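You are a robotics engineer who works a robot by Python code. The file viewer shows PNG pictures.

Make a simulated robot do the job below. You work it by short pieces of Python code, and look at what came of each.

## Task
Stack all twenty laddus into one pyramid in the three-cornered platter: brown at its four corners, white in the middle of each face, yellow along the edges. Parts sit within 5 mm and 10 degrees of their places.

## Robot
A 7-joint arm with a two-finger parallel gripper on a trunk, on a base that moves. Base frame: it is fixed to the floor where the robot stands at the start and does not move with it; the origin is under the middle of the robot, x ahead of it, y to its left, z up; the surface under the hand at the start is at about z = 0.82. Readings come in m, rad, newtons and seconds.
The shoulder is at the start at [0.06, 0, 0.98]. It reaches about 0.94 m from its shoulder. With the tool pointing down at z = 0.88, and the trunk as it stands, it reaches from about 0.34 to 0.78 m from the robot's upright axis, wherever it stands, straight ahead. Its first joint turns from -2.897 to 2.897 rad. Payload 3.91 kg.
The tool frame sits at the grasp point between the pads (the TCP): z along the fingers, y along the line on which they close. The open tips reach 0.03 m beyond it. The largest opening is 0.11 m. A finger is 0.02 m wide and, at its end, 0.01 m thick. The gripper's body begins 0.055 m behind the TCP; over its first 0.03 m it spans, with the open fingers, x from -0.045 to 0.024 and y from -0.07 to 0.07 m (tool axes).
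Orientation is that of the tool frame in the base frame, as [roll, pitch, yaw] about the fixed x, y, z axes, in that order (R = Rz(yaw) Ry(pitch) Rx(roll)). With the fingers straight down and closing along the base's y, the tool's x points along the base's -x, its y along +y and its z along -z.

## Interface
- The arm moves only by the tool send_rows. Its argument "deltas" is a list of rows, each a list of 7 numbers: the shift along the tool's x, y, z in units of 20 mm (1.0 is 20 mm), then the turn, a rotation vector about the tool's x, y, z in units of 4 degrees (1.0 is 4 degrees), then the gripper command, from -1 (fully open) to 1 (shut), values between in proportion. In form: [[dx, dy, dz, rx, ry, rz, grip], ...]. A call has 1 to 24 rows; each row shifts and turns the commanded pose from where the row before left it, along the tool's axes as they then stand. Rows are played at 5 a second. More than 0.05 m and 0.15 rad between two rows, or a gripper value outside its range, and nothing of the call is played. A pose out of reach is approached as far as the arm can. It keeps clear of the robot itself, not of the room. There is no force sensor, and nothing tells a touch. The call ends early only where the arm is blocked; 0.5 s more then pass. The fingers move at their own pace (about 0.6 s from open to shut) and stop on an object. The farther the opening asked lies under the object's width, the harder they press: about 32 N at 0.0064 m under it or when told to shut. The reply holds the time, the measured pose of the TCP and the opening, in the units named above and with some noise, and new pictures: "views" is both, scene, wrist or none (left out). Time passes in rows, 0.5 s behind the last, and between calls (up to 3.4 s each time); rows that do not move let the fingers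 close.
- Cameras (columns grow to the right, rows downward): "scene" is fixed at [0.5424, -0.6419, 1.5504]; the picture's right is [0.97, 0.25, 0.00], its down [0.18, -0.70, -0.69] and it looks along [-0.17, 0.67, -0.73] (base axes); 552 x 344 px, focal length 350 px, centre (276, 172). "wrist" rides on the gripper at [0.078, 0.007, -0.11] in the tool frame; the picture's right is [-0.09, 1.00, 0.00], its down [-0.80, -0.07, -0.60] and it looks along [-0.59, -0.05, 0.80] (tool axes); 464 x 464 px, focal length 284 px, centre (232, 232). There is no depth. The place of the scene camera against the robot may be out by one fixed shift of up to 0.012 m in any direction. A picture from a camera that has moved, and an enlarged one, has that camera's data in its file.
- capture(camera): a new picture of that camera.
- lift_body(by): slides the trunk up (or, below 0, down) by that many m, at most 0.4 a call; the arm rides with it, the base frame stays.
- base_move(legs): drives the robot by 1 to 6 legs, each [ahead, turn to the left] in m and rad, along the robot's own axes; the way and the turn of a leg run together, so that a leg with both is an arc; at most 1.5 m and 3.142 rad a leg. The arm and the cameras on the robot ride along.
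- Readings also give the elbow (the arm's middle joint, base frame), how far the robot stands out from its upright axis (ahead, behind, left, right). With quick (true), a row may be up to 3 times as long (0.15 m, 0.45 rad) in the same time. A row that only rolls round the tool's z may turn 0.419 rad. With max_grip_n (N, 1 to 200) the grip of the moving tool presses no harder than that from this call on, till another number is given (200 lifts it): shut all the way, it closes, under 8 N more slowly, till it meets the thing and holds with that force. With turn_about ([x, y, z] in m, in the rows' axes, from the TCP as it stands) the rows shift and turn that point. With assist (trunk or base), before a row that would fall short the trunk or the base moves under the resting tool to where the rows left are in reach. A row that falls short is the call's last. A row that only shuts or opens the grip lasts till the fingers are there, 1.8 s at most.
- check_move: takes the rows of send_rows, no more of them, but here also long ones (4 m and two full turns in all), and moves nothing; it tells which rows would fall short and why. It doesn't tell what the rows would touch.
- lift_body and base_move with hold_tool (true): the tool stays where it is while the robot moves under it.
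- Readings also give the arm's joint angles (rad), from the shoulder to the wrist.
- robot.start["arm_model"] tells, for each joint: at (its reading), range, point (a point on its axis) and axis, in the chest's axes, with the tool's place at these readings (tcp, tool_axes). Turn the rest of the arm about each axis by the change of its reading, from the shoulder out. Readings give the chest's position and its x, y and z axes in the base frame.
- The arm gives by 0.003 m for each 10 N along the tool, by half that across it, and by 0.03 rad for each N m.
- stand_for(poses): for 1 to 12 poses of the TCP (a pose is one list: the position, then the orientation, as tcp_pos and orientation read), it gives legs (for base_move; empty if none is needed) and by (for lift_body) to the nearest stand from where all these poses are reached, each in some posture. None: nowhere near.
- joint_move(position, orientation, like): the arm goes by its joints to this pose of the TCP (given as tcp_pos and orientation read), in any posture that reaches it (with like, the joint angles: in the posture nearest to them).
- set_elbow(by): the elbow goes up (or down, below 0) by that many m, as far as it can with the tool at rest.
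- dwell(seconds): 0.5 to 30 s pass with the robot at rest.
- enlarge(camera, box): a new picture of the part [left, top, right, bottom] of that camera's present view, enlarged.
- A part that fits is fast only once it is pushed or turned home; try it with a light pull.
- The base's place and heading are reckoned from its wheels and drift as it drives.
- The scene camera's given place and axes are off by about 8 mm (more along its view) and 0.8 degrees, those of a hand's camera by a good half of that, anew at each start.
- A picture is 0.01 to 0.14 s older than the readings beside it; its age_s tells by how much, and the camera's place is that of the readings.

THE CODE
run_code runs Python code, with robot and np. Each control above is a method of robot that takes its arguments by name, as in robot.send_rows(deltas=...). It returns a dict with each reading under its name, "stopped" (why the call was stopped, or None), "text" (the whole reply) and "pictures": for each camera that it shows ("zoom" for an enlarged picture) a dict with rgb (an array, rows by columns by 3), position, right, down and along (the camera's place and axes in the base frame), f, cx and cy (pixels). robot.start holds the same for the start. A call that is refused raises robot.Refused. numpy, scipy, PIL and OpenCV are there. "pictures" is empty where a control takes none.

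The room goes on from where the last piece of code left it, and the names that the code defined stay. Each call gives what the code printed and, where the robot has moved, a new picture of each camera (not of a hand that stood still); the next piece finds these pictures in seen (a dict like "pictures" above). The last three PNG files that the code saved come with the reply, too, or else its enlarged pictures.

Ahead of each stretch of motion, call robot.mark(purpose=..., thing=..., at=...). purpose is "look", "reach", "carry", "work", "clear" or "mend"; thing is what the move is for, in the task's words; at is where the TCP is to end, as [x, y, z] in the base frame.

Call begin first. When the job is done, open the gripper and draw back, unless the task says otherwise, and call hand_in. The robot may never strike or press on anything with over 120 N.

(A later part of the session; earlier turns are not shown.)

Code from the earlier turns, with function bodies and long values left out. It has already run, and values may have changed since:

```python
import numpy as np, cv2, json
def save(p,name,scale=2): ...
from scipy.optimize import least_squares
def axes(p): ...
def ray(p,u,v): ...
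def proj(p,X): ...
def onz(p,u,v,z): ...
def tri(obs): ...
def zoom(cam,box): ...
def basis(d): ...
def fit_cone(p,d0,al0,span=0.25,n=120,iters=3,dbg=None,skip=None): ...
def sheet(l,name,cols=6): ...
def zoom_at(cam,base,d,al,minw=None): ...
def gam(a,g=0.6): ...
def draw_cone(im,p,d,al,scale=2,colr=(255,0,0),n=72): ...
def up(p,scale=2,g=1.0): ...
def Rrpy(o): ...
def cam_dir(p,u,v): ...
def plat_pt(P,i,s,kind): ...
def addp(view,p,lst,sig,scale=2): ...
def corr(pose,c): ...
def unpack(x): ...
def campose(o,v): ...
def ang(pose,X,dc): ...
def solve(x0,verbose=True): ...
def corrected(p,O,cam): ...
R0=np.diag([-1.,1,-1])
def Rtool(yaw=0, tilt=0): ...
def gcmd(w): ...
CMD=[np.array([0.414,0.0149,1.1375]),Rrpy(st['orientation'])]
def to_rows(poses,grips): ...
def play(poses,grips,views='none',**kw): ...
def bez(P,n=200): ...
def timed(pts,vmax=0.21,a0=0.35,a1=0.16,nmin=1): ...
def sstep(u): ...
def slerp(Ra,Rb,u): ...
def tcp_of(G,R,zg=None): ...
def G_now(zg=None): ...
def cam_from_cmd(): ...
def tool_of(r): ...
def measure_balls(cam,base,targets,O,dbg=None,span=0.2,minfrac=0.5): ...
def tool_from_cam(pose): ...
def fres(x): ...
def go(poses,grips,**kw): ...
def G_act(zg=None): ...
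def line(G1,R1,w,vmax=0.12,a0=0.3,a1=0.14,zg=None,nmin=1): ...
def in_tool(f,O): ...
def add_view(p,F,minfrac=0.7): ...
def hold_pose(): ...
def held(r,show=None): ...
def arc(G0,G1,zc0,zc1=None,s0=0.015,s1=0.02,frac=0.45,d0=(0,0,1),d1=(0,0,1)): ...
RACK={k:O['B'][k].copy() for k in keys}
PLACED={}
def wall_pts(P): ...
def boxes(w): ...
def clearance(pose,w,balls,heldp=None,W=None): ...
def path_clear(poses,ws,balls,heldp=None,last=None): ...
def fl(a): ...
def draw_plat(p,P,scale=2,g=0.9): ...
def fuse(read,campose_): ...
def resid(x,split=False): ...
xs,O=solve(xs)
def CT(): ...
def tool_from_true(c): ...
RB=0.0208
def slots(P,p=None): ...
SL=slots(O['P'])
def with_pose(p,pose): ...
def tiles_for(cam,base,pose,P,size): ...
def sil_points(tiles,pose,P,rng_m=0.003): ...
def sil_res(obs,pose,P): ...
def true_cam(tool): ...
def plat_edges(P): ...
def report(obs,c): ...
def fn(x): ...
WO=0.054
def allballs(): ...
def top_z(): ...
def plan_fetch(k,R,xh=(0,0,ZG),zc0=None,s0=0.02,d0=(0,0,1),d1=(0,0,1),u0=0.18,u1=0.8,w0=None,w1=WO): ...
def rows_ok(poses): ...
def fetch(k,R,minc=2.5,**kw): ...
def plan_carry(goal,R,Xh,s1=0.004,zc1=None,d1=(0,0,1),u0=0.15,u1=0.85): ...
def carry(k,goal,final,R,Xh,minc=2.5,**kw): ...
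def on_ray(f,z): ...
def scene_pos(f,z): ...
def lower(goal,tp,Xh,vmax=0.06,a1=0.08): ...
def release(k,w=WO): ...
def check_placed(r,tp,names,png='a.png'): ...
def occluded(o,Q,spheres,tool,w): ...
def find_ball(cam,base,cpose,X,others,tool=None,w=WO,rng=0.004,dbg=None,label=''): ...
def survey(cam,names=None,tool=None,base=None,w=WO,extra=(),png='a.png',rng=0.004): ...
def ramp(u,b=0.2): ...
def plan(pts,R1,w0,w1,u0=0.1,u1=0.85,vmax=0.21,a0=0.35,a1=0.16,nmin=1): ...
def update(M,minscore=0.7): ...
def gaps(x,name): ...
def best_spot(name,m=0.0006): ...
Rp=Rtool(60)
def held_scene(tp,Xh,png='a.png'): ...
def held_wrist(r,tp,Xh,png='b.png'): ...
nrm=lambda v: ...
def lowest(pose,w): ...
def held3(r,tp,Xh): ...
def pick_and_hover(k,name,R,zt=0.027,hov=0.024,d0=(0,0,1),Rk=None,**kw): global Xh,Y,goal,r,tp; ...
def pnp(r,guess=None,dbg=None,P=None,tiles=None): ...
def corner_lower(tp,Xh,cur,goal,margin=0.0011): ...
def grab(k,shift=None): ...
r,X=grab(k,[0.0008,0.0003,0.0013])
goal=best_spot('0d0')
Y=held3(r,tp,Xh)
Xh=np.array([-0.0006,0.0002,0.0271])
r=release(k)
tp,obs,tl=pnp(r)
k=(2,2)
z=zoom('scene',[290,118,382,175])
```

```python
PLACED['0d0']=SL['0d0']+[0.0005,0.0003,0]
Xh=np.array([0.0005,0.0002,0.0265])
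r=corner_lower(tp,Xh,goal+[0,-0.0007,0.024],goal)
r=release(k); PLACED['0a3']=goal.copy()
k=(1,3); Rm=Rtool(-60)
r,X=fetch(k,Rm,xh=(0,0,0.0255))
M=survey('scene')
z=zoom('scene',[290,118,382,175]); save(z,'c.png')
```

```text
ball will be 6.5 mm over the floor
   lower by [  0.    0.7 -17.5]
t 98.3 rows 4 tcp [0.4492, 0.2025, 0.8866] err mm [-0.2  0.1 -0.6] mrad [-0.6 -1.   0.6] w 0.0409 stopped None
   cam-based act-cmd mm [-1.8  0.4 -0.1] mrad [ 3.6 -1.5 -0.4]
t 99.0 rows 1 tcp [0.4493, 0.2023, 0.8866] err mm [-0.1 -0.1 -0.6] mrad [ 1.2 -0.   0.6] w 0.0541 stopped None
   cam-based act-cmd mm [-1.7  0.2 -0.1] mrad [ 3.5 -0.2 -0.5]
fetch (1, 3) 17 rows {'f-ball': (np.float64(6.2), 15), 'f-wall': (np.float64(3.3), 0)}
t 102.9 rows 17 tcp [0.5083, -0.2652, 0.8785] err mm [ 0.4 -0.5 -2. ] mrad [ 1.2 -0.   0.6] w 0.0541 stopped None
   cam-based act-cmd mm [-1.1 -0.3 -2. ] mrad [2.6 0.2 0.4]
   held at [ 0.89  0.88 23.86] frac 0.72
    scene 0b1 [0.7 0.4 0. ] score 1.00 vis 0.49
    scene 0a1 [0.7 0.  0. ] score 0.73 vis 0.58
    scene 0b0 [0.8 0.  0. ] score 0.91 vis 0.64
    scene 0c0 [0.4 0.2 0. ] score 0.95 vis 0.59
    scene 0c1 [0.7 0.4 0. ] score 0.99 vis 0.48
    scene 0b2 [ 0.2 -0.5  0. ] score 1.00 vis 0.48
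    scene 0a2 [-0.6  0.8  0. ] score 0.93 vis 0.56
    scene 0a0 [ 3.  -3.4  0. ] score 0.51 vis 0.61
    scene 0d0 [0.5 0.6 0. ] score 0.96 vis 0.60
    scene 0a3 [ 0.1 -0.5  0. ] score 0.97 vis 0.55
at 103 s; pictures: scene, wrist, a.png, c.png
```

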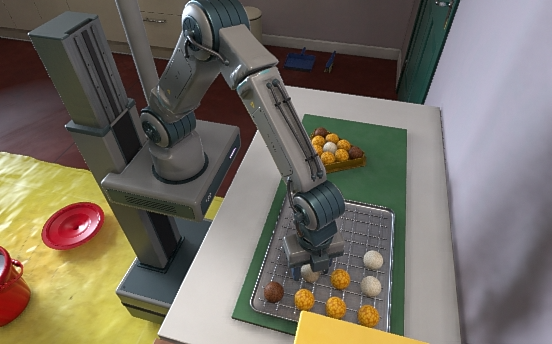

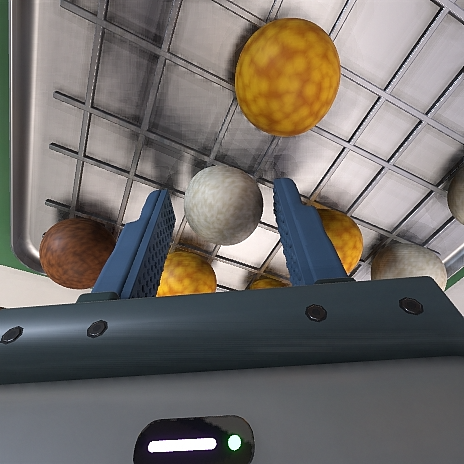

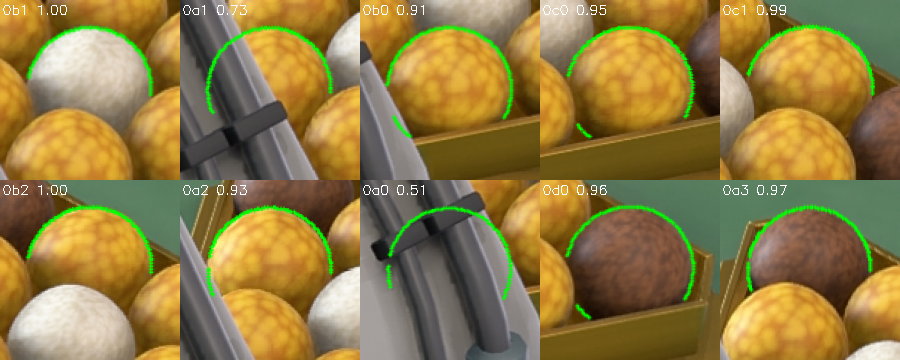

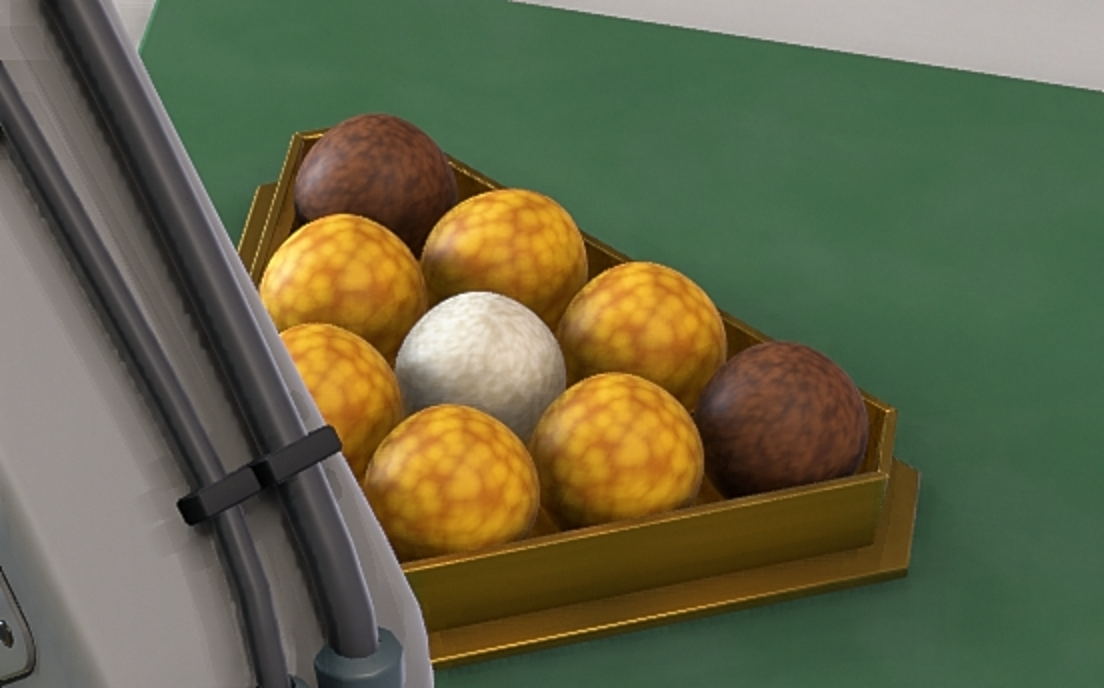

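```python
update({n:v for n,v in M.items() if n in('0c0','0c1','0b2','0d0','0a3','0b0')})
PLACED['0a2']=SL['0a2']+[-0.0005,0.0002,0]
def supports(name):
    L=int(name[0]); s=SL[name]
    return sorted([n for n in SL if int(n[0])==L-1],key=lambda n:np.linalg.norm(SL[n]-s))[:3]
def pocket(name):
    Bs=np.array([PLACED[n] for n in supports(name)])
    x=least_squares(lambda x:np.linalg.norm(Bs-x,axis=1)-2*RB,SL[name]).x
    g=[round(float(np.linalg.norm(x-b)-2*RB)*1e3,2) for n,b in PLACED.items() if n[0]==name[0] and n!=name and np.linalg.norm(x-b)<0.05]
    print('   pocket',name,((x-SL[name])*1e3).round(2),'gaps',g); return x
r,X=grab(k); Xh=np.array([X[0],0.00025,X[2]])
goal=pocket('1b0')
r=carry(k,goal+[0,0,0.02],goal,Rm,Xh)
tp,obs,tl=pnp(r); Y=held3(r,tp,Xh); print('   ball-goal',((Y-goal)*1e3).round(2),((tp[0]+tp[1]@Xh-goal)*1e3).round(2),'planned grip',(Xh*1e3).round(2))
```

```text
t 104.0 rows 1 tcp [0.508, -0.2655, 0.879] err mm [ 0.1 -0.8 -1.5] mrad [ 4.5 -3.8  2.6] w 0.0412 stopped None
   cam-based act-cmd mm [-1.2 -1.5 -2. ] mrad [ 4.5 -2.1 -0. ]
   held at [ 1.11  0.52 23.01] frac 0.65
   pocket 1b0 [0.47 0.11 0.05] gaps []
carry 16 rows {'f-ball': (np.float64(11.9), 0), 'f-wall': (np.float64(50.0), 15), 'b-ball': (np.float64(17.4), 15), 'b-wall': (np.float64(40.9), 15)}
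t 107.5 rows 16 tcp [0.4969, 0.1176, 0.9312] err mm [-1.8  0.9  0.1] mrad [ 4.5 -3.8  2.6] w 0.0412 stopped None
   cam-based act-cmd mm [-2.1  0.7 -1.8] mrad [ 3.5 -3.3 -1.3]
   pnp act-cmd [-1.24 -0.25 -0.08] mrad [ 4.  -3.6  0.8] sd [0.18 0.18 0.2 ] {'ft3': (56, 0.12), 'ot3': (4, -0.13), 'ot4': (10, -0.13), 'ot5': (20, -0.01), 'ft4': (1, 0.35), 'ft1': (51, 0.04), 'ot0': (10, -0.18), 'ot1': (2, -0.07), 'ft0': (2, 0.26)}
   held3 in tool [-0.25 -0.13 24.34] miss 0.3 scores [0.89 0.6  0.71 0.8 ]
   ball-goal [-0.1  -1.02 18.69] [-0.46  0.34 20.03] planned grip [ 1.11  0.25 23.01]
at 108 s; pictures: scene, wrist, a.png, b.png
```

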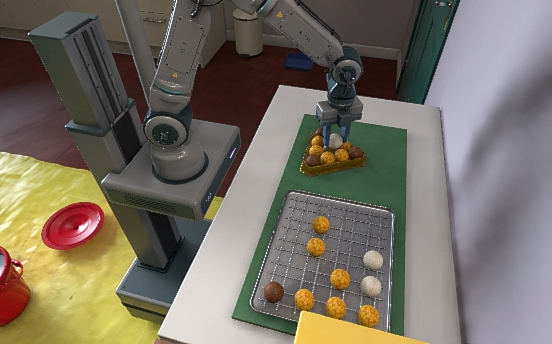

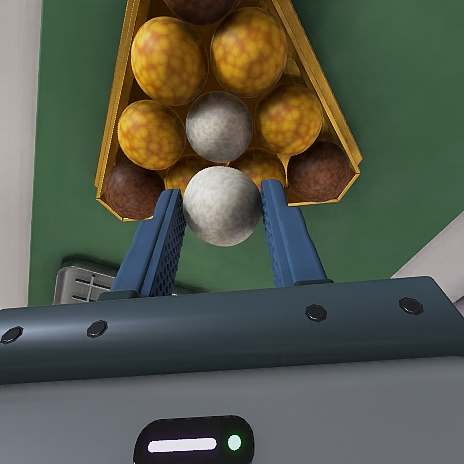

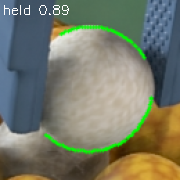

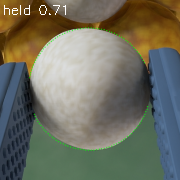

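```python
def set_in(k,name,goal,cur,h=0.0008):
    global r
    Xh_=tp[1].T@(cur-tp[0])
    r=lower(goal+[0,0,h],tp,Xh_); r=release(k); PLACED[name]=goal.copy()
def pick_and_hover(k,name,R,zt=0.0258,hov=0.02,d0=(0,0,1),Rk=None,sv=None,**kw):
    global r,goal,Xh,tp,Y,M
    Rk=R if Rk is None else Rk
    r,X=fetch(k,Rk,xh=(0,0,zt),d0=d0,u0=0.14,u1=0.88,**kw)
    assert abs(X[0])<0.003 and abs(X[1])<0.003 and 0.0225<X[2]<0.0282
    if sv:
        M=survey('scene',names=sv,png='c.png')
        assert all(np.linalg.norm(v[0]-PLACED[n])<0.003 or v[1]<0.8 for n,v in M.items())
    r,X=grab(k)
    Xh=np.array([X[0],0.00025,0.35*zt+0.65*X[2]]); Xh[0]+=(X[2]-Xh[2])*0.6
    goal=pocket(name)
    r=carry(k,goal+[0,0,hov],goal,R,Xh)
    tp,obs,tl=pnp(r); Y=held3(r,tp,Xh); print('   ball-goal',((Y-goal)*1e3).round(2),((tp[0]+tp[1]@Xh-goal)*1e3).round(2),'planned grip',(Xh*1e3).round(2))
set_in(k,'1b0',goal,goal+[-0.0002,-0.0007,0.0188])
tp,obs,tl=pnp(r); M=survey('wrist',tool=tp,names=['1b0'],png=None); M=survey('scene',tool=tp,names=['1b0'],png=None)
k=(3,2); pick_and_hover(k,'1b1',Rm,sv=['1b0'])
```

```text
lower by [  0.2   0.7 -18. ]
t 108.5 rows 4 tcp [0.498, 0.1169, 0.9141] err mm [-0.9 -0.5  1. ] mrad [ 4.5 -3.8  2.6] w 0.0412 stopped None
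   cam-based act-cmd mm [-2.5 -0.1 -0.2] mrad [ 6.1 -0.6  0.8]
t 109.1 rows 1 tcp [0.4971, 0.1168, 0.912] err mm [-1.8 -0.6 -1.1] mrad [ 4.  -3.   2.6] w 0.0538 stopped None
   cam-based act-cmd mm [-2.9  0.  -0.4] mrad [ 3.5 -1.4  1.6]
   pnp act-cmd [-1.38 -1.57 -0.68] mrad [ 3.8 -2.5  1.7] sd [0.17 0.19 0.19] {'ft3': (56, 0.11), 'ot3': (5, -0.11), 'ot4': (10, -0.2), 'ot5': (21, 0.04), 'ft4': (1, 0.29), 'ft1': (51, 0.03), 'ot0': (10, -0.16), 'ot1': (3, -0.18), 'ft0': (2, 0.32)}
    wrist 1b0 [ 0.5 -0.1  0.1] score 0.78 vis 1.00
    scene 1b0 [0.1 0.3 0.1] score 0.95 vis 0.85
fetch (3, 2) 14 rows {'f-ball': (np.float64(5.9), 0), 'f-wall': (np.float64(37.2), 0)}
t 112.4 rows 14 tcp [0.6359, -0.2012, 0.8801] err mm [-0.1 -0.1 -0.7] mrad [ 4.  -3.   2.6] w 0.0538 stopped None
   cam-based act-cmd mm [-1.   0.2 -2.1] mrad [ 6.  -2.   1.8]
   held at [ 0.82  0.61 25.31] frac 0.7
    scene 1b0 [ 0.4 -0.3  0.1] score 0.38 vis 1.00
t 114.0 rows 1 tcp [0.6357, -0.2023, 0.8804] err mm [-0.3 -1.2 -0.4] mrad [ 7.4 -6.8  1.6] w 0.041 stopped None
   cam-based act-cmd mm [-1.4  0.3 -1.6] mrad [ 7.3 -5.2  0.5]
   held at [ 1.24  0.38 24.77] frac 0.64
   pocket 1b1 [ 0.77 -0.08  0.05] gaps [0.51]
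carry 16 rows {'f-ball': (np.float64(8.6), 15), 'f-wall': (np.float64(46.9), 15), 'b-ball': (np.float64(5.0), 15), 'b-wall': (np.float64(40.8), 15)}
t 117.5 rows 16 tcp [0.4972, 0.1585, 0.9325] err mm [-1.9 -0.4 -0.7] mrad [2.8 1.1 0.6] w 0.041 stopped None
   cam-based act-cmd mm [-1.8  0.2 -1.5] mrad [ 1.8  0.6 -1.6]
   pnp act-cmd [-1.1  -1.34 -0.36] mrad [ 2.3  0.6 -0.1] sd [0.19 0.21 0.21] {'ft1': (71, -0.1), 'ft3': (77, 0.11), 'fb1': (72, -0.08), 'ot3': (6, -0.15), 'ot4': (10, -0.09), 'ot5': (18, -0.02), 'ft4': (1, 0.42), 'ot0': (9, -0.05), 'ft0': (5, 0.38)}
   held3 in tool [ 0.36  0.13 25.51] miss 0.52 scores [0.96 0.53 0.68 0.79]
   ball-goal [-0.19 -1.41 19.36] [-0.41 -0.78 19.75] planned grip [ 1.02  0.25 25.13]
at 118 s; pictures: scene, wrist, c.png, a.png, b.png
```

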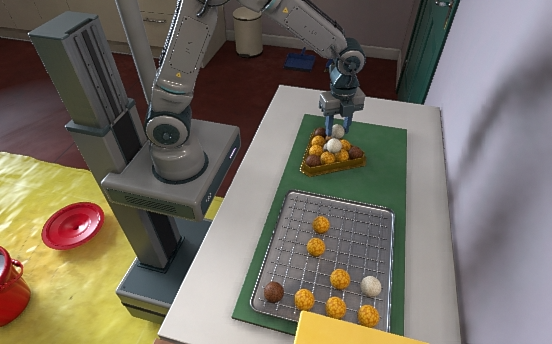

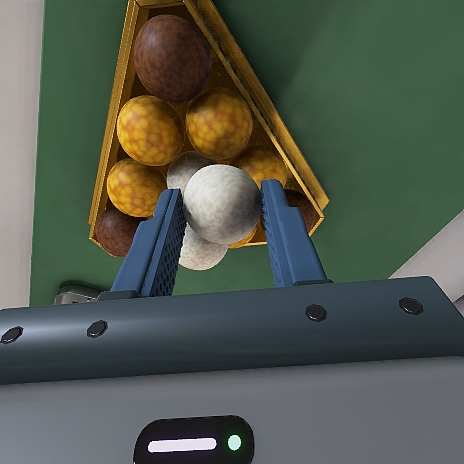

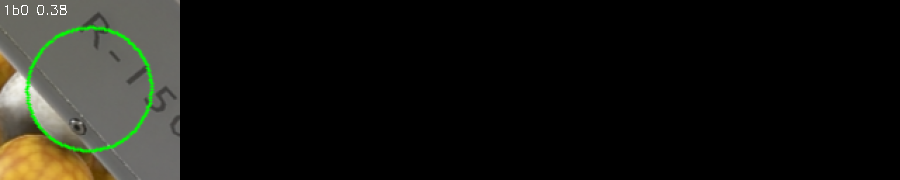

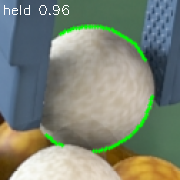

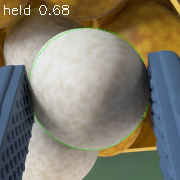

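```python
def cur_est(): return 0.6*Y+0.4*(tp[0]+tp[1]@Xh)
OFF=np.array([-0.0009,-0.0007,-0.0003])
set_in(k,'1b1',goal,cur_est())
tp,obs,tl=pnp(r); M=survey('scene',tool=tp,names=['1b0','1b1'],png=None)
k=(3,3); pick_and_hover(k,'1a1',R0)
z=zoom('scene',[285,108,385,175]); save(z,'c.png')
```

```text
lower by [  0.3   1.2 -18.7]
t 118.6 rows 4 tcp [0.4988, 0.1611, 0.9157] err mm [-0.6  1.   1.2] mrad [2.8 1.1 0.6] w 0.041 stopped None
   cam-based act-cmd mm [-1.3 -0.8 -0.1] mrad [ 1.3 -0.1 -0.9]
t 119.1 rows 1 tcp [0.4984, 0.1591, 0.913] err mm [-1.  -1.  -1.5] mrad [2.8 1.1 0.6] w 0.0541 stopped None
   cam-based act-cmd mm [-0.4  0.9 -0.9] mrad [2.1 2.1 0.3]
   pnp act-cmd [-0.46 -1.26 -0.68] mrad [2.6 1.1 0.6] sd [0.19 0.19 0.21] {'ft1': (70, -0.14), 'ft3': (78, 0.14), 'fb1': (70, -0.1), 'ot3': (7, -0.06), 'ot4': (9, -0.12), 'ft4': (1, 0.44), 'ot0': (1, -0.06), 'ot5': (18, -0.0), 'ft0': (5, 0.4)}
    scene 1b0 [0.2 0.3 0.1] score 0.94 vis 1.00
    scene 1b1 [0.4 0.8 0. ] score 0.98 vis 0.53
fetch (3, 3) 17 rows {'f-ball': (np.float64(5.5), 16), 'f-wall': (np.float64(30.4), 0)}
t 122.9 rows 17 tcp [0.637, -0.2658, 0.8802] err mm [ 0.9 -0.8 -0.8] mrad [ 2.6 -1.   0.6] w 0.0541 stopped None
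   cam-based act-cmd mm [ 0.4  0.2 -1.2] mrad [ 3.8 -0.5 -0. ]
   held at [ 0.59  0.56 25.55] frac 0.77
t 124.0 rows 1 tcp [0.6375, -0.2658, 0.8805] err mm [ 1.4 -0.8 -0.5] mrad [3.6 1.  0.6] w 0.041 stopped None
   cam-based act-cmd mm [-0.1 -0.2 -1.5] mrad [2.3 2.4 0.5]
   held at [ 1.03  0.16 25.29] frac 0.78
   pocket 1a1 [ 0.26  0.25 -0.25] gaps [0.96, 0.99]
carry 18 rows {'f-ball': (np.float64(9.2), 17), 'f-wall': (np.float64(53.1), 17), 'b-ball': (np.float64(5.3), 17), 'b-wall': (np.float64(40.8), 17)}
t 128.0 rows 18 tcp [0.4616, 0.1393, 0.9334] err mm [-1.1  0.2 -0.1] mrad [0.6 1.  1.6] w 0.0408 stopped None
   cam-based act-cmd mm [-2.5 -0.4 -0.1] mrad [0.5 0.4 0.6]
   pnp act-cmd [-0.97 -1.16  0.2 ] mrad [0.5 0.8 0.9] sd [0.18 0.18 0.2 ] {'ot4': (2, -0.08), 'ot5': (38, -0.06), 'ft4': (15, 0.22), 'fb3': (92, -0.06), 'ot1': (79, -0.18), 'ot2': (2, -0.09), 'ft1': (4, 0.19), 'ft2': (30, 0.06)}
   held3 in tool [ 1.07  0.35 25.66] miss 0.07 scores [0.94 0.58 0.82 0.79]
   ball-goal [-0.24 -0.35 20.31] [-0.09 -0.45 20.5 ] planned grip [ 0.92  0.25 25.47]
at 128 s; pictures: scene, wrist, a.png, b.png, c.png
```

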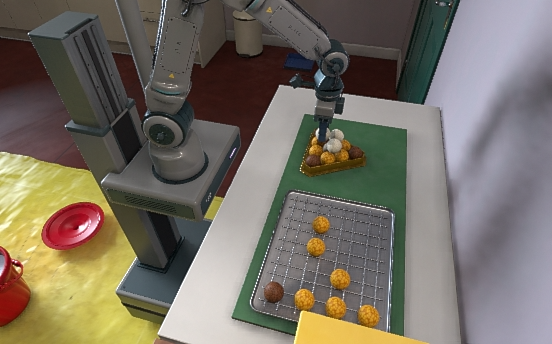

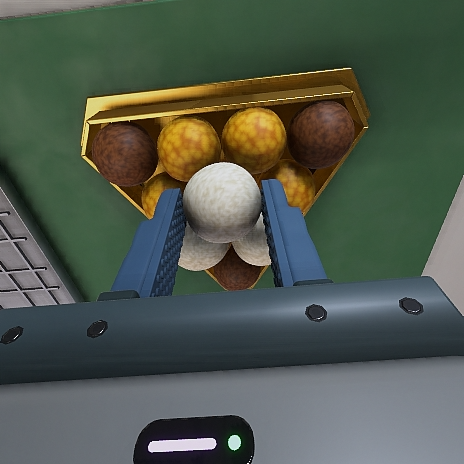

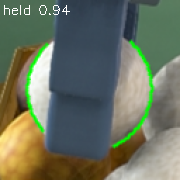

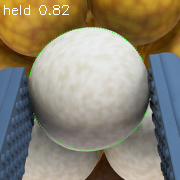

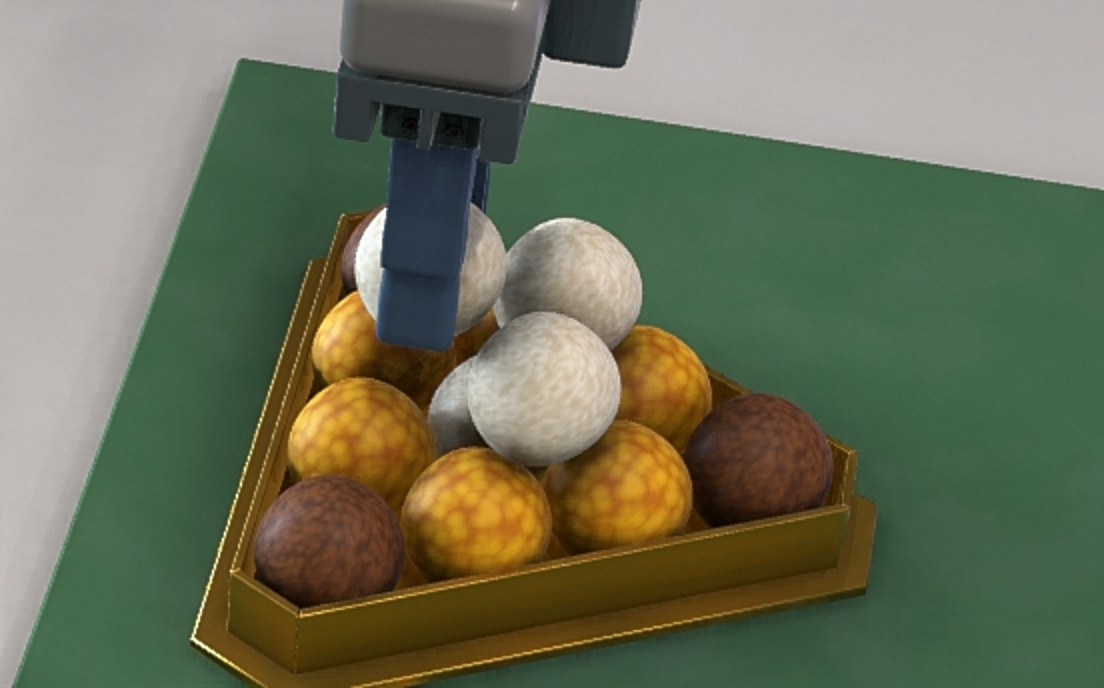

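```python
set_in(k,'1a1',goal,cur_est())
tp,obs,tl=pnp(r); M=survey('scene',tool=tp,names=['1b0','1b1','1a1'],png=None)
k=(2,4); pick_and_hover(k,'1a2',Rm)
z=zoom('scene',[285,108,385,175]); save(z,'c.png')
```

```text
lower by [  0.2   0.4 -19.6]
t 129.0 rows 4 tcp [0.4619, 0.1383, 0.9143] err mm [-1.  -1.2  0.4] mrad [0.6 1.  1.6] w 0.0408 stopped None
   cam-based act-cmd mm [-1.9 -0.7  0.9] mrad [ 0.6 -0.8  1.9]
t 129.6 rows 1 tcp [0.4616, 0.1385, 0.9129] err mm [-1.3 -1.  -1. ] mrad [0.6 1.  1.6] w 0.054 stopped None
   cam-based act-cmd mm [-1.5 -0.8  0.1] mrad [1.8 1.5 1.4]
   pnp act-cmd [-0.66 -1.44 -0.25] mrad [1.2 1.3 1.2] sd [0.17 0.17 0.2 ] {'ot4': (3, -0.08), 'ot5': (20, -0.04), 'ft4': (15, 0.23), 'fb3': (96, -0.14), 'ot1': (48, -0.11), 'ot2': (2, -0.1), 'ft1': (1, 0.32), 'ft2': (15, 0.07)}
    scene 1b0 [0.2 0.2 0.1] score 0.97 vis 1.00
    scene 1b1 [0.6 0.8 0. ] score 0.99 vis 0.33
    scene 1a1 [ 0.4  0.8 -0.3] score 0.96 vis 0.38
fetch (2, 4) 17 rows {'f-ball': (np.float64(5.5), 0), 'f-wall': (np.float64(38.9), 0)}
t 133.4 rows 17 tcp [0.5716, -0.3292, 0.8807] err mm [-0.4 -0.6 -0.3] mrad [ 2.8 -4.8  4.6] w 0.054 stopped None
   cam-based act-cmd mm [-0.8 -1.1  0.5] mrad [ 4.2 -6.2  2.9]
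   held at [-0.5   0.33 26.82] frac 0.78
t 134.8 rows 1 tcp [0.5718, -0.3291, 0.8805] err mm [-0.2 -0.5 -0.5] mrad [ 3.5 -2.1  4.6] w 0.0411 stopped None
   cam-based act-cmd mm [-0.5  0.6 -0.4] mrad [ 5.9 -1.6  3.4]
   held at [-0.97  0.33 27.09] frac 0.7
   pocket 1a2 [ 0.26 -0.33  0.04] gaps [1.02, 0.12]
carry 19 rows {'f-ball': (np.float64(10.9), 18), 'f-wall': (np.float64(48.4), 18), 'b-ball': (np.float64(4.8), 18), 'b-wall': (np.float64(41.0), 18)}
t 139.1 rows 19 tcp [0.4597, 0.1816, 0.9354] err mm [-1.6  0.   0.5] mrad [ 4.8 -0.2  4.6] w 0.0411 stopped None
   cam-based act-cmd mm [-3.   0.2 -0.7] mrad [ 5.  -2.4  1.4]
   pnp act-cmd [-1.56 -1.72 -0.34] mrad [ 5.1 -1.7  2.6] sd [0.2  0.19 0.27] {'ft1': (76, -0.02), 'ft3': (81, 0.04), 'fb1': (75, -0.02), 'fb2': (15, -0.15), 'ot5': (15, -0.13), 'ot0': (10, -0.13), 'ot1': (1, -0.05), 'ft0': (4, 0.32)}
   held3 in tool [-0.1  -0.08 26.07] miss 1.12 scores [0.96 0.56 0.83 0.8 ]
   ball-goal [-1.2  -0.53 20.53] [-0.61 -0.88 19.95] planned grip [-0.7   0.25 26.64]
at 139 s; pictures: scene, wrist, a.png, b.png, c.png
```

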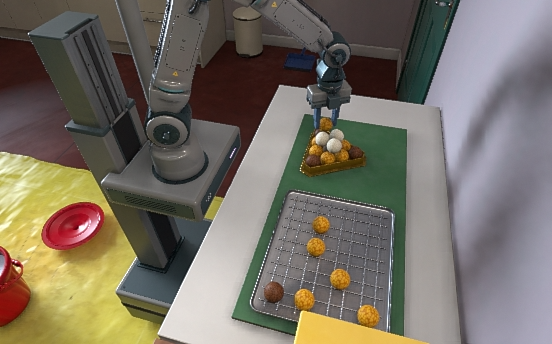

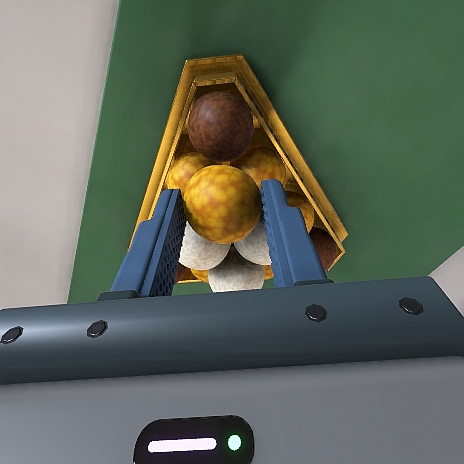

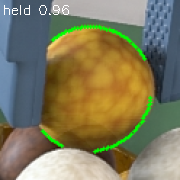

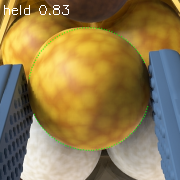

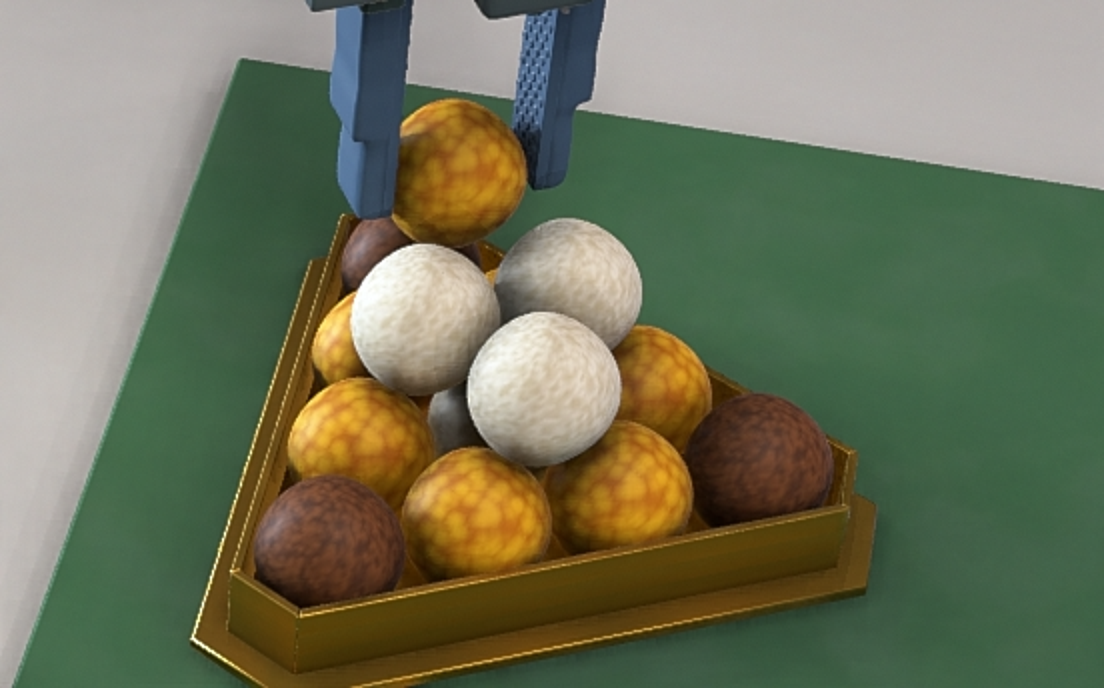

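```python
def outward(goal,d=0.0003):
    v=goal-np.r_[O['P'][:2],goal[2]]; return goal+d*v/max(np.linalg.norm(v),1e-9)
set_in(k,'1a2',outward(goal,0.0004),cur_est())
tp,obs,tl=pnp(r); M=survey('scene',tool=tp,names=['1b0','1b1','1a1','1a2'],png=None)
k=(3,4); pick_and_hover(k,'1c0',R0)
z=zoom('scene',[285,108,385,175]); save(z,'c.png')
```

```text
lower by [  0.8   1.  -19.5]
t 140.1 rows 4 tcp [0.4617, 0.182, 0.9154] err mm [-0.4 -0.6 -0. ] mrad [ 3.  -1.2  4.6] w 0.0411 stopped None
   cam-based act-cmd mm [-2.7 -0.9 -0.1] mrad [ 4.2 -2.2  0.9]
t 140.8 rows 1 tcp [0.461, 0.1813, 0.9148] err mm [-1.1 -1.3 -0.6] mrad [ 4.8 -0.2  4.6] w 0.0543 stopped None
   cam-based act-cmd mm [-2.1 -0.6 -1.5] mrad [ 4.9 -0.9  3.2]
   pnp act-cmd [-1.23 -1.1   0.02] mrad [ 4.8 -0.9  3.7] sd [0.19 0.17 0.33] {'ft1': (77, -0.01), 'ft3': (54, 0.06), 'fb1': (77, 0.04), 'fb2': (15, -0.02), 'ot0': (2, -0.22), 'ft0': (5, 0.29)}
    scene 1b0 [0.1 0.3 0.1] score 0.98 vis 1.00
    scene 1b1 [0.6 0.8 0. ] score 1.00 vis 0.61
    scene 1a1 [ 0.2  0.3 -0.3] score 0.95 vis 0.85
    scene 1a2 [-0.3  0.6  0. ] score 0.99 vis 0.44
fetch (3, 4) 19 rows {'f-ball': (np.float64(5.3), 0), 'f-wall': (np.float64(31.3), 0)}
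t 144.9 rows 19 tcp [0.6363, -0.33, 0.881] err mm [ 0.2 -1.2  0. ] mrad [ 4.6 -5.   1.6] w 0.0543 stopped None
   cam-based act-cmd mm [-0.3 -0.3 -0.5] mrad [ 3.1 -4.4  2.3]
   held at [ 0.7  1.  26.9] frac 0.79
t 146.4 rows 1 tcp [0.6377, -0.3307, 0.8802] err mm [ 1.6 -1.9 -0.8] mrad [4.6 1.  2.6] w 0.0409 stopped None
   cam-based act-cmd mm [-0.8 -1.4 -1.1] mrad [2.6 1.2 1.1]
   held at [ 0.93  0.23 26.16] frac 0.8
   pocket 1c0 [ 0.46  0.21 -0.03] gaps [0.74, 0.28]
carry 18 rows {'f-ball': (np.float64(10.8), 17), 'f-wall': (np.float64(47.7), 17), 'b-ball': (np.float64(4.8), 17), 'b-wall': (np.float64(40.7), 17)}
t 150.4 rows 18 tcp [0.5356, 0.1386, 0.9348] err mm [-0.7 -0.3  0.5] mrad [4.6 1.  2.6] w 0.0409 stopped None
   cam-based act-cmd mm [-2.2 -0.4 -0.5] mrad [4.5 1.2 3.1]
   pnp act-cmd [-0.84 -1.51  0.13] mrad [4.3 1.1 2.8] sd [0.29 0.25 0.31] {'ot4': (2, -0.02), 'ot5': (35, 0.05), 'ft1': (58, -0.1)}
   held3 in tool [ 0.61 -0.1  26.79] miss 0.48 scores [0.99 0.6  0.87 0.8 ]
   ball-goal [ 0.42 -1.04 19.67] [ 0.03 -0.7  20.43] planned grip [ 1.    0.25 26.03]
at 150 s; pictures: scene, wrist, a.png, b.png, c.png
```

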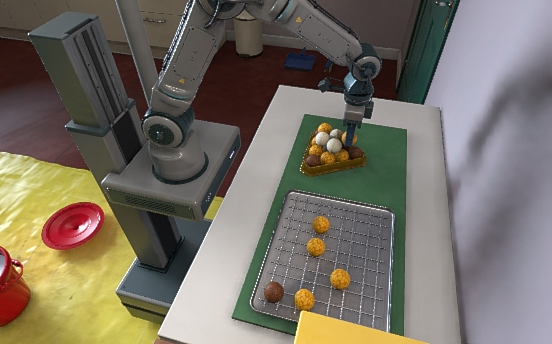

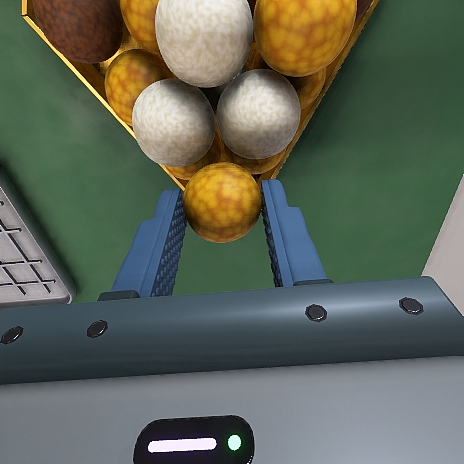

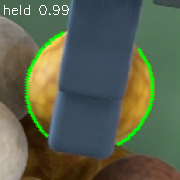

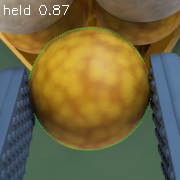

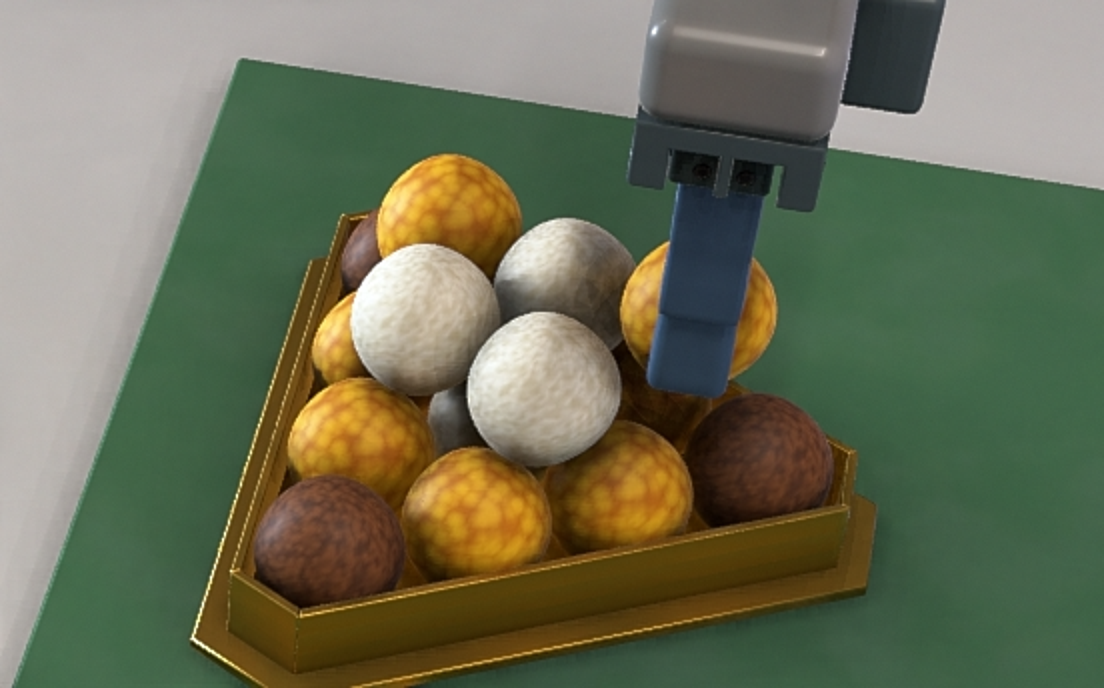

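```python
set_in(k,'1c0',outward(goal,0.0004),cur_est())
tp,obs,tl=pnp(r); M=survey('scene',tool=tp,names=['1b0','1b1','1a1','1a2','1c0','0a0'],png=None)
k=(1,1); pick_and_hover(k,'1a0',Rp)
z=zoom('scene',[285,108,385,175]); save(z,'c.png')
```

```text
lower by [  0.1   0.9 -19.2]
t 151.4 rows 4 tcp [0.5347, 0.1394, 0.9151] err mm [-1.7 -0.5  0. ] mrad [4.6 1.  2.6] w 0.0409 stopped None
   cam-based act-cmd mm [-2.3 -0.7  0.7] mrad [1.7 0.8 1.8]
t 152.1 rows 1 tcp [0.5349, 0.1392, 0.9148] err mm [-1.5 -0.7 -0.3] mrad [4.6 3.  2.6] w 0.0539 stopped None
   cam-based act-cmd mm [-2.1 -1.   0.5] mrad [1.6 2.  1.6]
   pnp act-cmd [-1.24 -1.21  0.07] mrad [3.  2.6 2.2] sd [0.41 0.2  0.47] {'ot5': (31, 0.08), 'ot1': (57, -0.03), 'ft1': (61, -0.04), 'ot0': (10, 0.05)}
    scene 1b0 [0.2 0.2 0.1] score 0.98 vis 1.00
    scene 1b1 [0.6 0.9 0. ] score 0.99 vis 0.33
    scene 1a1 [ 0.2  0.3 -0.3] score 0.95 vis 0.85
    scene 1a2 [-0.1  0.4  0. ] score 1.00 vis 0.56
    scene 1c0 [ 0.1  0.  -0. ] score 0.97 vis 0.49
    scene 0a0 [-0.1 -0.1  0. ] score 0.97 vis 0.61
fetch (1, 1) 15 rows {'f-ball': (np.float64(5.5), 0), 'f-wall': (np.float64(30.9), 0)}
t 155.5 rows 15 tcp [0.5087, -0.1367, 0.8796] err mm [ 0.3  0.  -1.4] mrad [ 3.2 -2.5  4.4] w 0.0539 stopped None
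   cam-based act-cmd mm [-0.7  0.8 -1.9] mrad [ 1.2 -3.7  0.2]
   held at [ 1.33  0.5  24.17] frac 0.87
t 156.9 rows 1 tcp [0.5071, -0.1364, 0.8783] err mm [-1.3  0.3 -2.7] mrad [ 0.7 -0.9  4.4] w 0.0408 stopped None
   cam-based act-cmd mm [-0.8 -1.4 -2. ] mrad [-0.2 -2.1  3.7]
   held at [ 0.99  0.35 24.36] frac 0.88
   pocket 1a0 [ 0.6  -0.92 -0.16] gaps [1.12, 1.87]
carry 13 rows {'f-ball': (np.float64(9.7), 12), 'f-wall': (np.float64(46.4), 12), 'b-ball': (np.float64(5.5), 12), 'b-wall': (np.float64(40.2), 12)}
t 159.8 rows 13 tcp [0.4632, 0.0948, 0.9324] err mm [ 0.6 -1.6 -0.6] mrad [ 0.7 -0.9  4.4] w 0.0408 stopped None
   cam-based act-cmd mm [-1.1 -2.  -0.5] mrad [ 1.  -1.2  0.5]
   pnp act-cmd [ 0.06 -1.06  0.46] mrad [ 1.2 -0.9  2.3] sd [0.17 0.21 0.31] {'ft3': (75, -0.09), 'ft5': (79, 0.0), 'fb3': (76, -0.09), 'fb4': (15, 0.08), 'ot1': (1, -0.12), 'ot2': (10, -0.12), 'ot3': (1, -0.04), 'ft2': (4, 0.37)}
   held3 in tool [ 0.49  0.04 25.6 ] miss 0.21 scores [0.87 0.62 0.8  0.79]
   ball-goal [ 1.26 -0.26 20.02] [ 0.98 -0.33 20.76] planned grip [ 0.69  0.25 24.87]
at 160 s; pictures: scene, wrist, a.png, b.png, c.png
```

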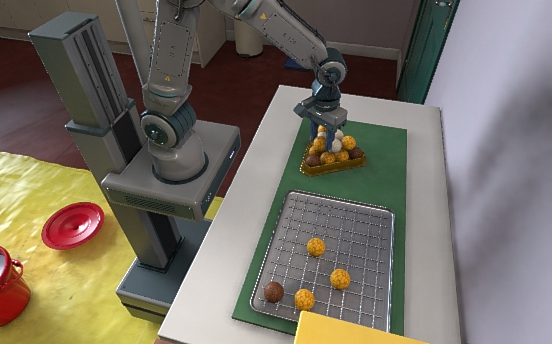

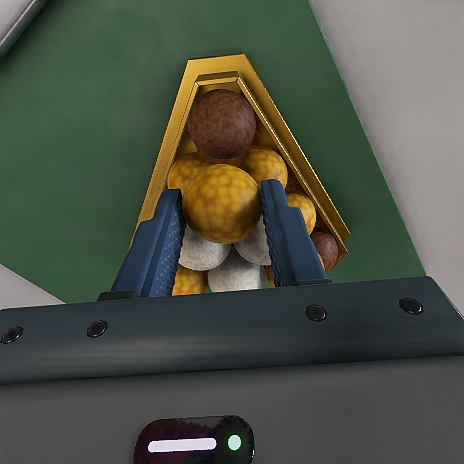

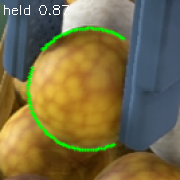

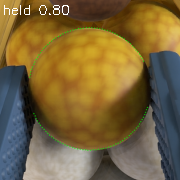

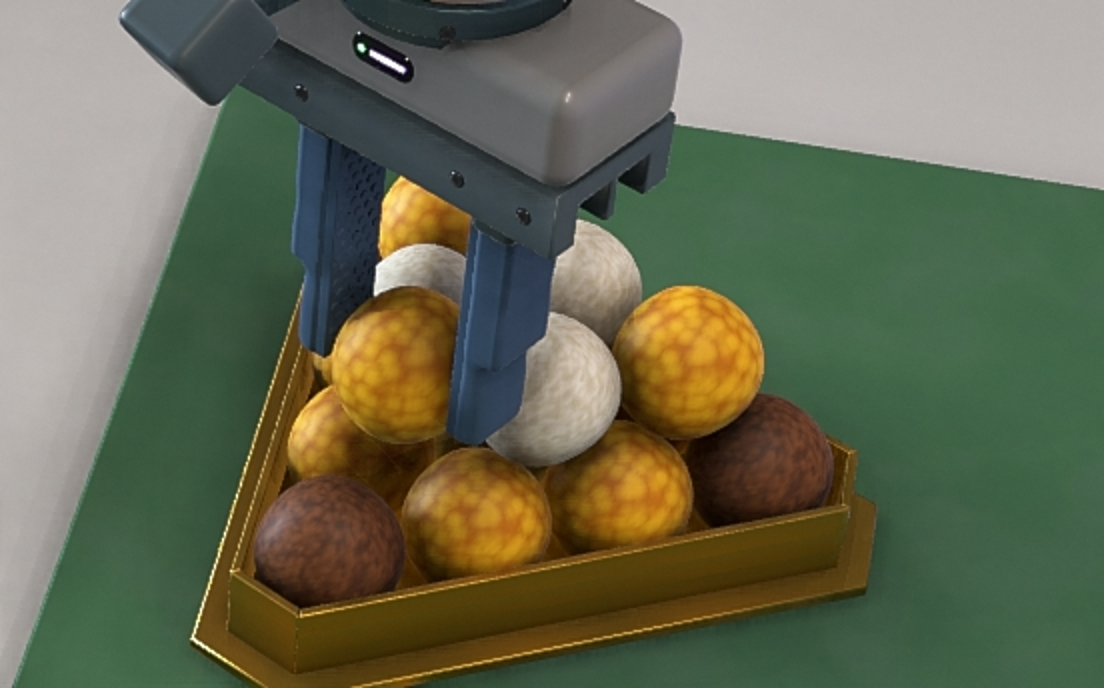

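```python
set_in(k,'1a0',goal+[-0.0001,0.0003,0],cur_est())
tp,obs,tl=pnp(r); M=survey('wrist',tool=tp,names=['1a0','0a0'],png=None); M=survey('scene',tool=tp,names=['1a0','1c0'],png=None)
PLACED['1a2']=SL['1a2']+[0,0.0001,0];PLACED['1c0']=SL['1c0']+[0.0003,0.0001,0];PLACED['1b1']=SL['1b1']+[0.0006,0.0004,0]
k=(1,2); pick_and_hover(k,'2a1',Rp)
z=zoom('scene',[282,100,388,175]); save(z,'c.png')
```

```text
lower by [ -1.2   0.6 -19.5]
t 160.8 rows 4 tcp [0.4621, 0.0971, 0.9145] err mm [0.8 0.1 1.1] mrad [ 0.7 -0.9  4.4] w 0.0408 stopped None
   cam-based act-cmd mm [-0.2 -0.6 -0.4] mrad [-1.2 -0.6  1.9]
t 161.6 rows 1 tcp [0.4607, 0.0963, 0.9127] err mm [-0.6 -0.7 -0.7] mrad [ 2.  -0.5  3.4] w 0.0536 stopped None
   cam-based act-cmd mm [-2.6 -1.3 -1.2] mrad [-0.5 -0.3  3. ]
   pnp act-cmd [-0.41 -0.71 -0.53] mrad [ 0.9 -0.4  2.6] sd [0.16 0.19 0.31] {'ft3': (76, -0.12), 'ft5': (54, -0.09), 'fb3': (76, -0.07), 'fb4': (15, 0.09), 'ot2': (3, -0.27), 'ot3': (1, -0.06), 'ft2': (4, 0.26)}
    wrist 1a0 [ 1.1 -1.  -0.2] score 0.77 vis 1.00
    wrist 0a0 [ 0.3 -1.1  0. ] score 0.75 vis 0.62
    scene 1a0 [ 0.3  0.1 -0.2] score 0.90 vis 0.75
    scene 1c0 [ 0.1  0.2 -0. ] score 0.93 vis 0.74
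fetch (1, 2) 13 rows {'f-ball': (np.float64(5.3), 0), 'f-wall': (np.float64(29.4), 0)}
t 164.6 rows 13 tcp [0.5089, -0.2013, 0.8793] err mm [ 0.6 -0.8 -1.7] mrad [ 2.  -0.5  3.4] w 0.0536 stopped None
   cam-based act-cmd mm [-0.1 -0.3 -2.2] mrad [ 0.2 -1.   1.3]
   held at [ 1.43  0.41 24.23] frac 0.88
t 166.0 rows 1 tcp [0.5075, -0.2019, 0.8802] err mm [-0.8 -1.4 -0.8] mrad [ 4.9 -3.5  2.4] w 0.0408 stopped None
   cam-based act-cmd mm [-0.5 -0.2 -1.9] mrad [ 0.8 -4.8  3. ]
   held at [ 1.25  0.27 24.92] frac 0.79
   pocket 2a1 [ 0.37  0.05 -0.17] gaps []
carry 16 rows {'f-ball': (np.float64(27.9), 15), 'f-wall': (np.float64(81.8), 15), 'b-ball': (np.float64(17.3), 15), 'b-wall': (np.float64(75.9), 15)}
t 169.6 rows 16 tcp [0.4734, 0.1608, 0.9681] err mm [-1.5 -0.3  1.1] mrad [ 2.7 -3.4  1.4] w 0.0408 stopped None
   cam-based act-cmd mm [-1.5 -1.3 -0.4] mrad [ 1.6 -4.   0.9]
   pnp act-cmd [-1.14 -0.82 -0.33] mrad [ 2.1 -3.3  1. ] sd [0.2  0.22 0.23] {'ft5': (54, 0.17), 'ot0': (10, -0.19), 'ot1': (7, -0.03), 'ot5': (4, -0.14), 'ft0': (1, 0.27), 'ft3': (59, -0.05), 'fb3': (24, -0.12), 'ot2': (10, -0.1), 'ot3': (1, 0.02), 'ft2': (4, 0.25)}
   held3 in tool [ 0.67  0.32 26.11] miss 0.4 scores [0.9  0.65 0.93 0.79]
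   ball-goal [-0.02  0.32 19.08] [-0.16 -0.06 19.96] planned grip [ 1.07  0.25 25.23]
at 170 s; pictures: scene, wrist, a.png, b.png, c.png
```

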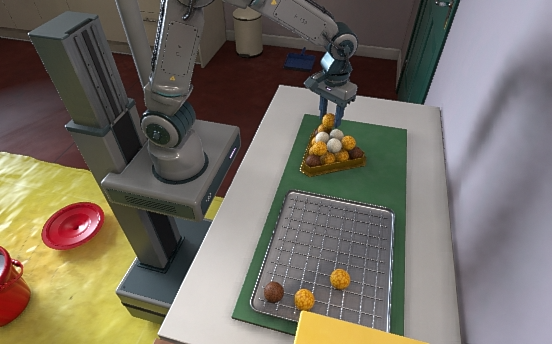

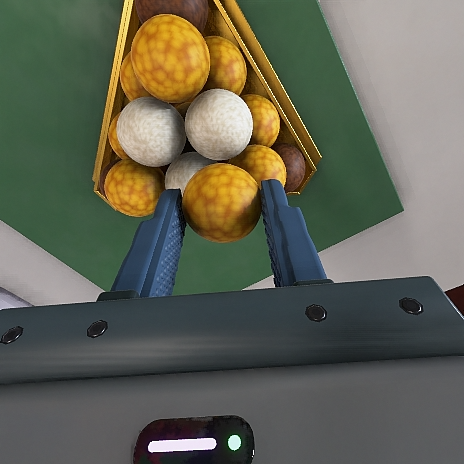

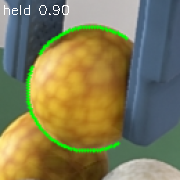

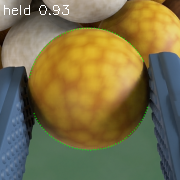

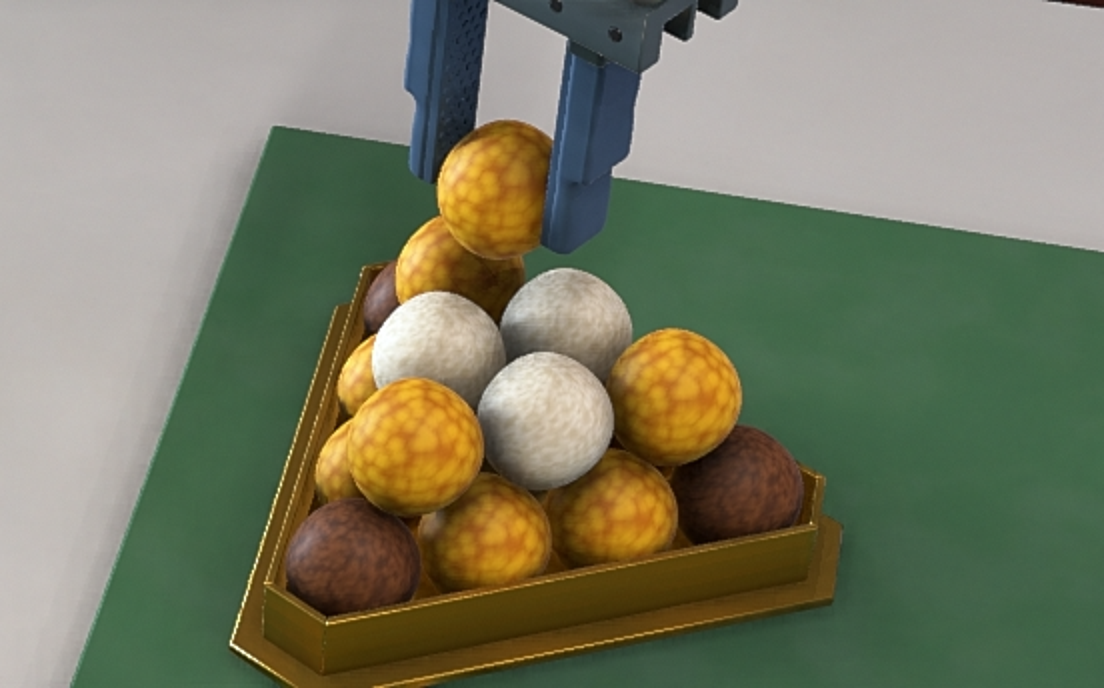

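```python
PLACED['1a0']=SL['1a0']+[0.0006,-0.0005,-0.0002]
set_in(k,'2a1',goal,cur_est(),h=0.0009)
tp,obs,tl=pnp(r); M=survey('wrist',tool=tp,names=['2a1','1a0','1a1','1b0'],png=None); M=survey('scene',tool=tp,names=['2a1','1a0','1c0'],png=None)
k=(2,3); pick_and_hover(k,'2a0',Rp)
z=zoom('scene',[282,100,388,175]); save(z,'c.png')
```

```text
lower by [  0.1  -0.2 -18.5]
t 170.7 rows 4 tcp [0.474, 0.1599, 0.9488] err mm [-1.  -1.1  0.3] mrad [ 2.5 -5.6  4.4] w 0.0408 stopped None
   cam-based act-cmd mm [-1.9 -0.2 -0.7] mrad [ 3.2 -4.2  1.6]
t 171.2 rows 1 tcp [0.4726, 0.1613, 0.9483] err mm [-2.4  0.3 -0.2] mrad [ 2.7 -3.4  4.4] w 0.0542 stopped None
   cam-based act-cmd mm [-1.1 -0.1 -1.5] mrad [ 0.9 -4.7  1.8]
   pnp act-cmd [-0.99 -0.23 -0.65] mrad [ 1.9 -3.7  2.6] sd [0.21 0.22 0.24] {'ft5': (54, 0.2), 'ot0': (8, -0.22), 'ot5': (4, -0.02), 'ft0': (1, 0.2), 'ft3': (60, -0.13), 'ot2': (10, -0.11), 'ot3': (1, -0.16), 'ft2': (4, 0.31)}
    wrist 2a1 [ 0.5  0.3 -0.2] score 0.81 vis 1.00
    wrist 1a0 [ 0.3 -0.8 -0.2] score 0.86 vis 1.00
    wrist 1a1 [ 0.4 -0.5 -0.3] score 0.76 vis 0.79
    wrist 1b0 [ 0.8 -0.4  0.1] score 0.74 vis 0.83
    scene 2a1 [ 0.3  0.7 -0.2] score 0.94 vis 0.78
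    scene 1a0 [ 0.2  0.  -0.2] score 0.93 vis 1.00
    scene 1c0 [0.3 0.1 0. ] score 0.94 vis 0.87
fetch (2, 3) 17 rows {'f-ball': (np.float64(5.8), 0), 'f-wall': (np.float64(65.0), 0)}
t 175.0 rows 17 tcp [0.5728, -0.2657, 0.8809] err mm [ 0.6 -1.  -0.1] mrad [ 2.7 -3.4  4.4] w 0.0542 stopped None
   cam-based act-cmd mm [-1.5  0.5 -0.3] mrad [ 2.7 -0.5  2.7]
   held at [ 0.97  1.   25.5 ] frac 0.92
t 176.4 rows 1 tcp [0.5728, -0.2655, 0.8807] err mm [ 0.6 -0.8 -0.3] mrad [1.7 0.9 4.4] w 0.0407 stopped None
   cam-based act-cmd mm [-0.1 -0.4 -1. ] mrad [2.4 0.7 1.6]
   held at [ 0.77  0.33 25.35] frac 0.84
   pocket 2a0 [-0.01  0.01 -0.31] gaps [0.74]
carry 17 rows {'f-ball': (np.float64(9.6), 16), 'f-wall': (np.float64(81.8), 16), 'b-ball': (np.float64(5.2), 16), 'b-wall': (np.float64(75.9), 16)}
t 180.2 rows 17 tcp [0.4723, 0.117, 0.9663] err mm [-1.9 -1.4 -0.8] mrad [1.2 0.  1.4] w 0.0407 stopped None
   cam-based act-cmd mm [-2.4  0.1 -2.7] mrad [-0.8  0.6 -0.2]
   pnp act-cmd [-0.87 -0.78 -0.55] mrad [0.3 0.2 0.3] sd [0.2  0.2  0.22] {'ft3': (77, 0.01), 'ft4': (15, 0.07), 'ft5': (80, 0.07), 'ot0': (2, -0.2), 'ot1': (6, -0.04), 'ot5': (4, -0.07), 'ft0': (3, 0.24), 'fb3': (46, -0.13), 'ot2': (10, -0.09), 'ot3': (3, -0.04), 'ft2': (4, 0.32)}
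   held3 in tool [ 0.37  0.18 25.91] miss 0.13 scores [0.93 0.63 0.9  0.79]
   ball-goal [ 0.23  0.16 19.35] [ 0.02 -0.08 19.75] planned grip [ 0.67  0.25 25.51]
at 180 s; pictures: scene, wrist, a.png, b.png, c.png
```

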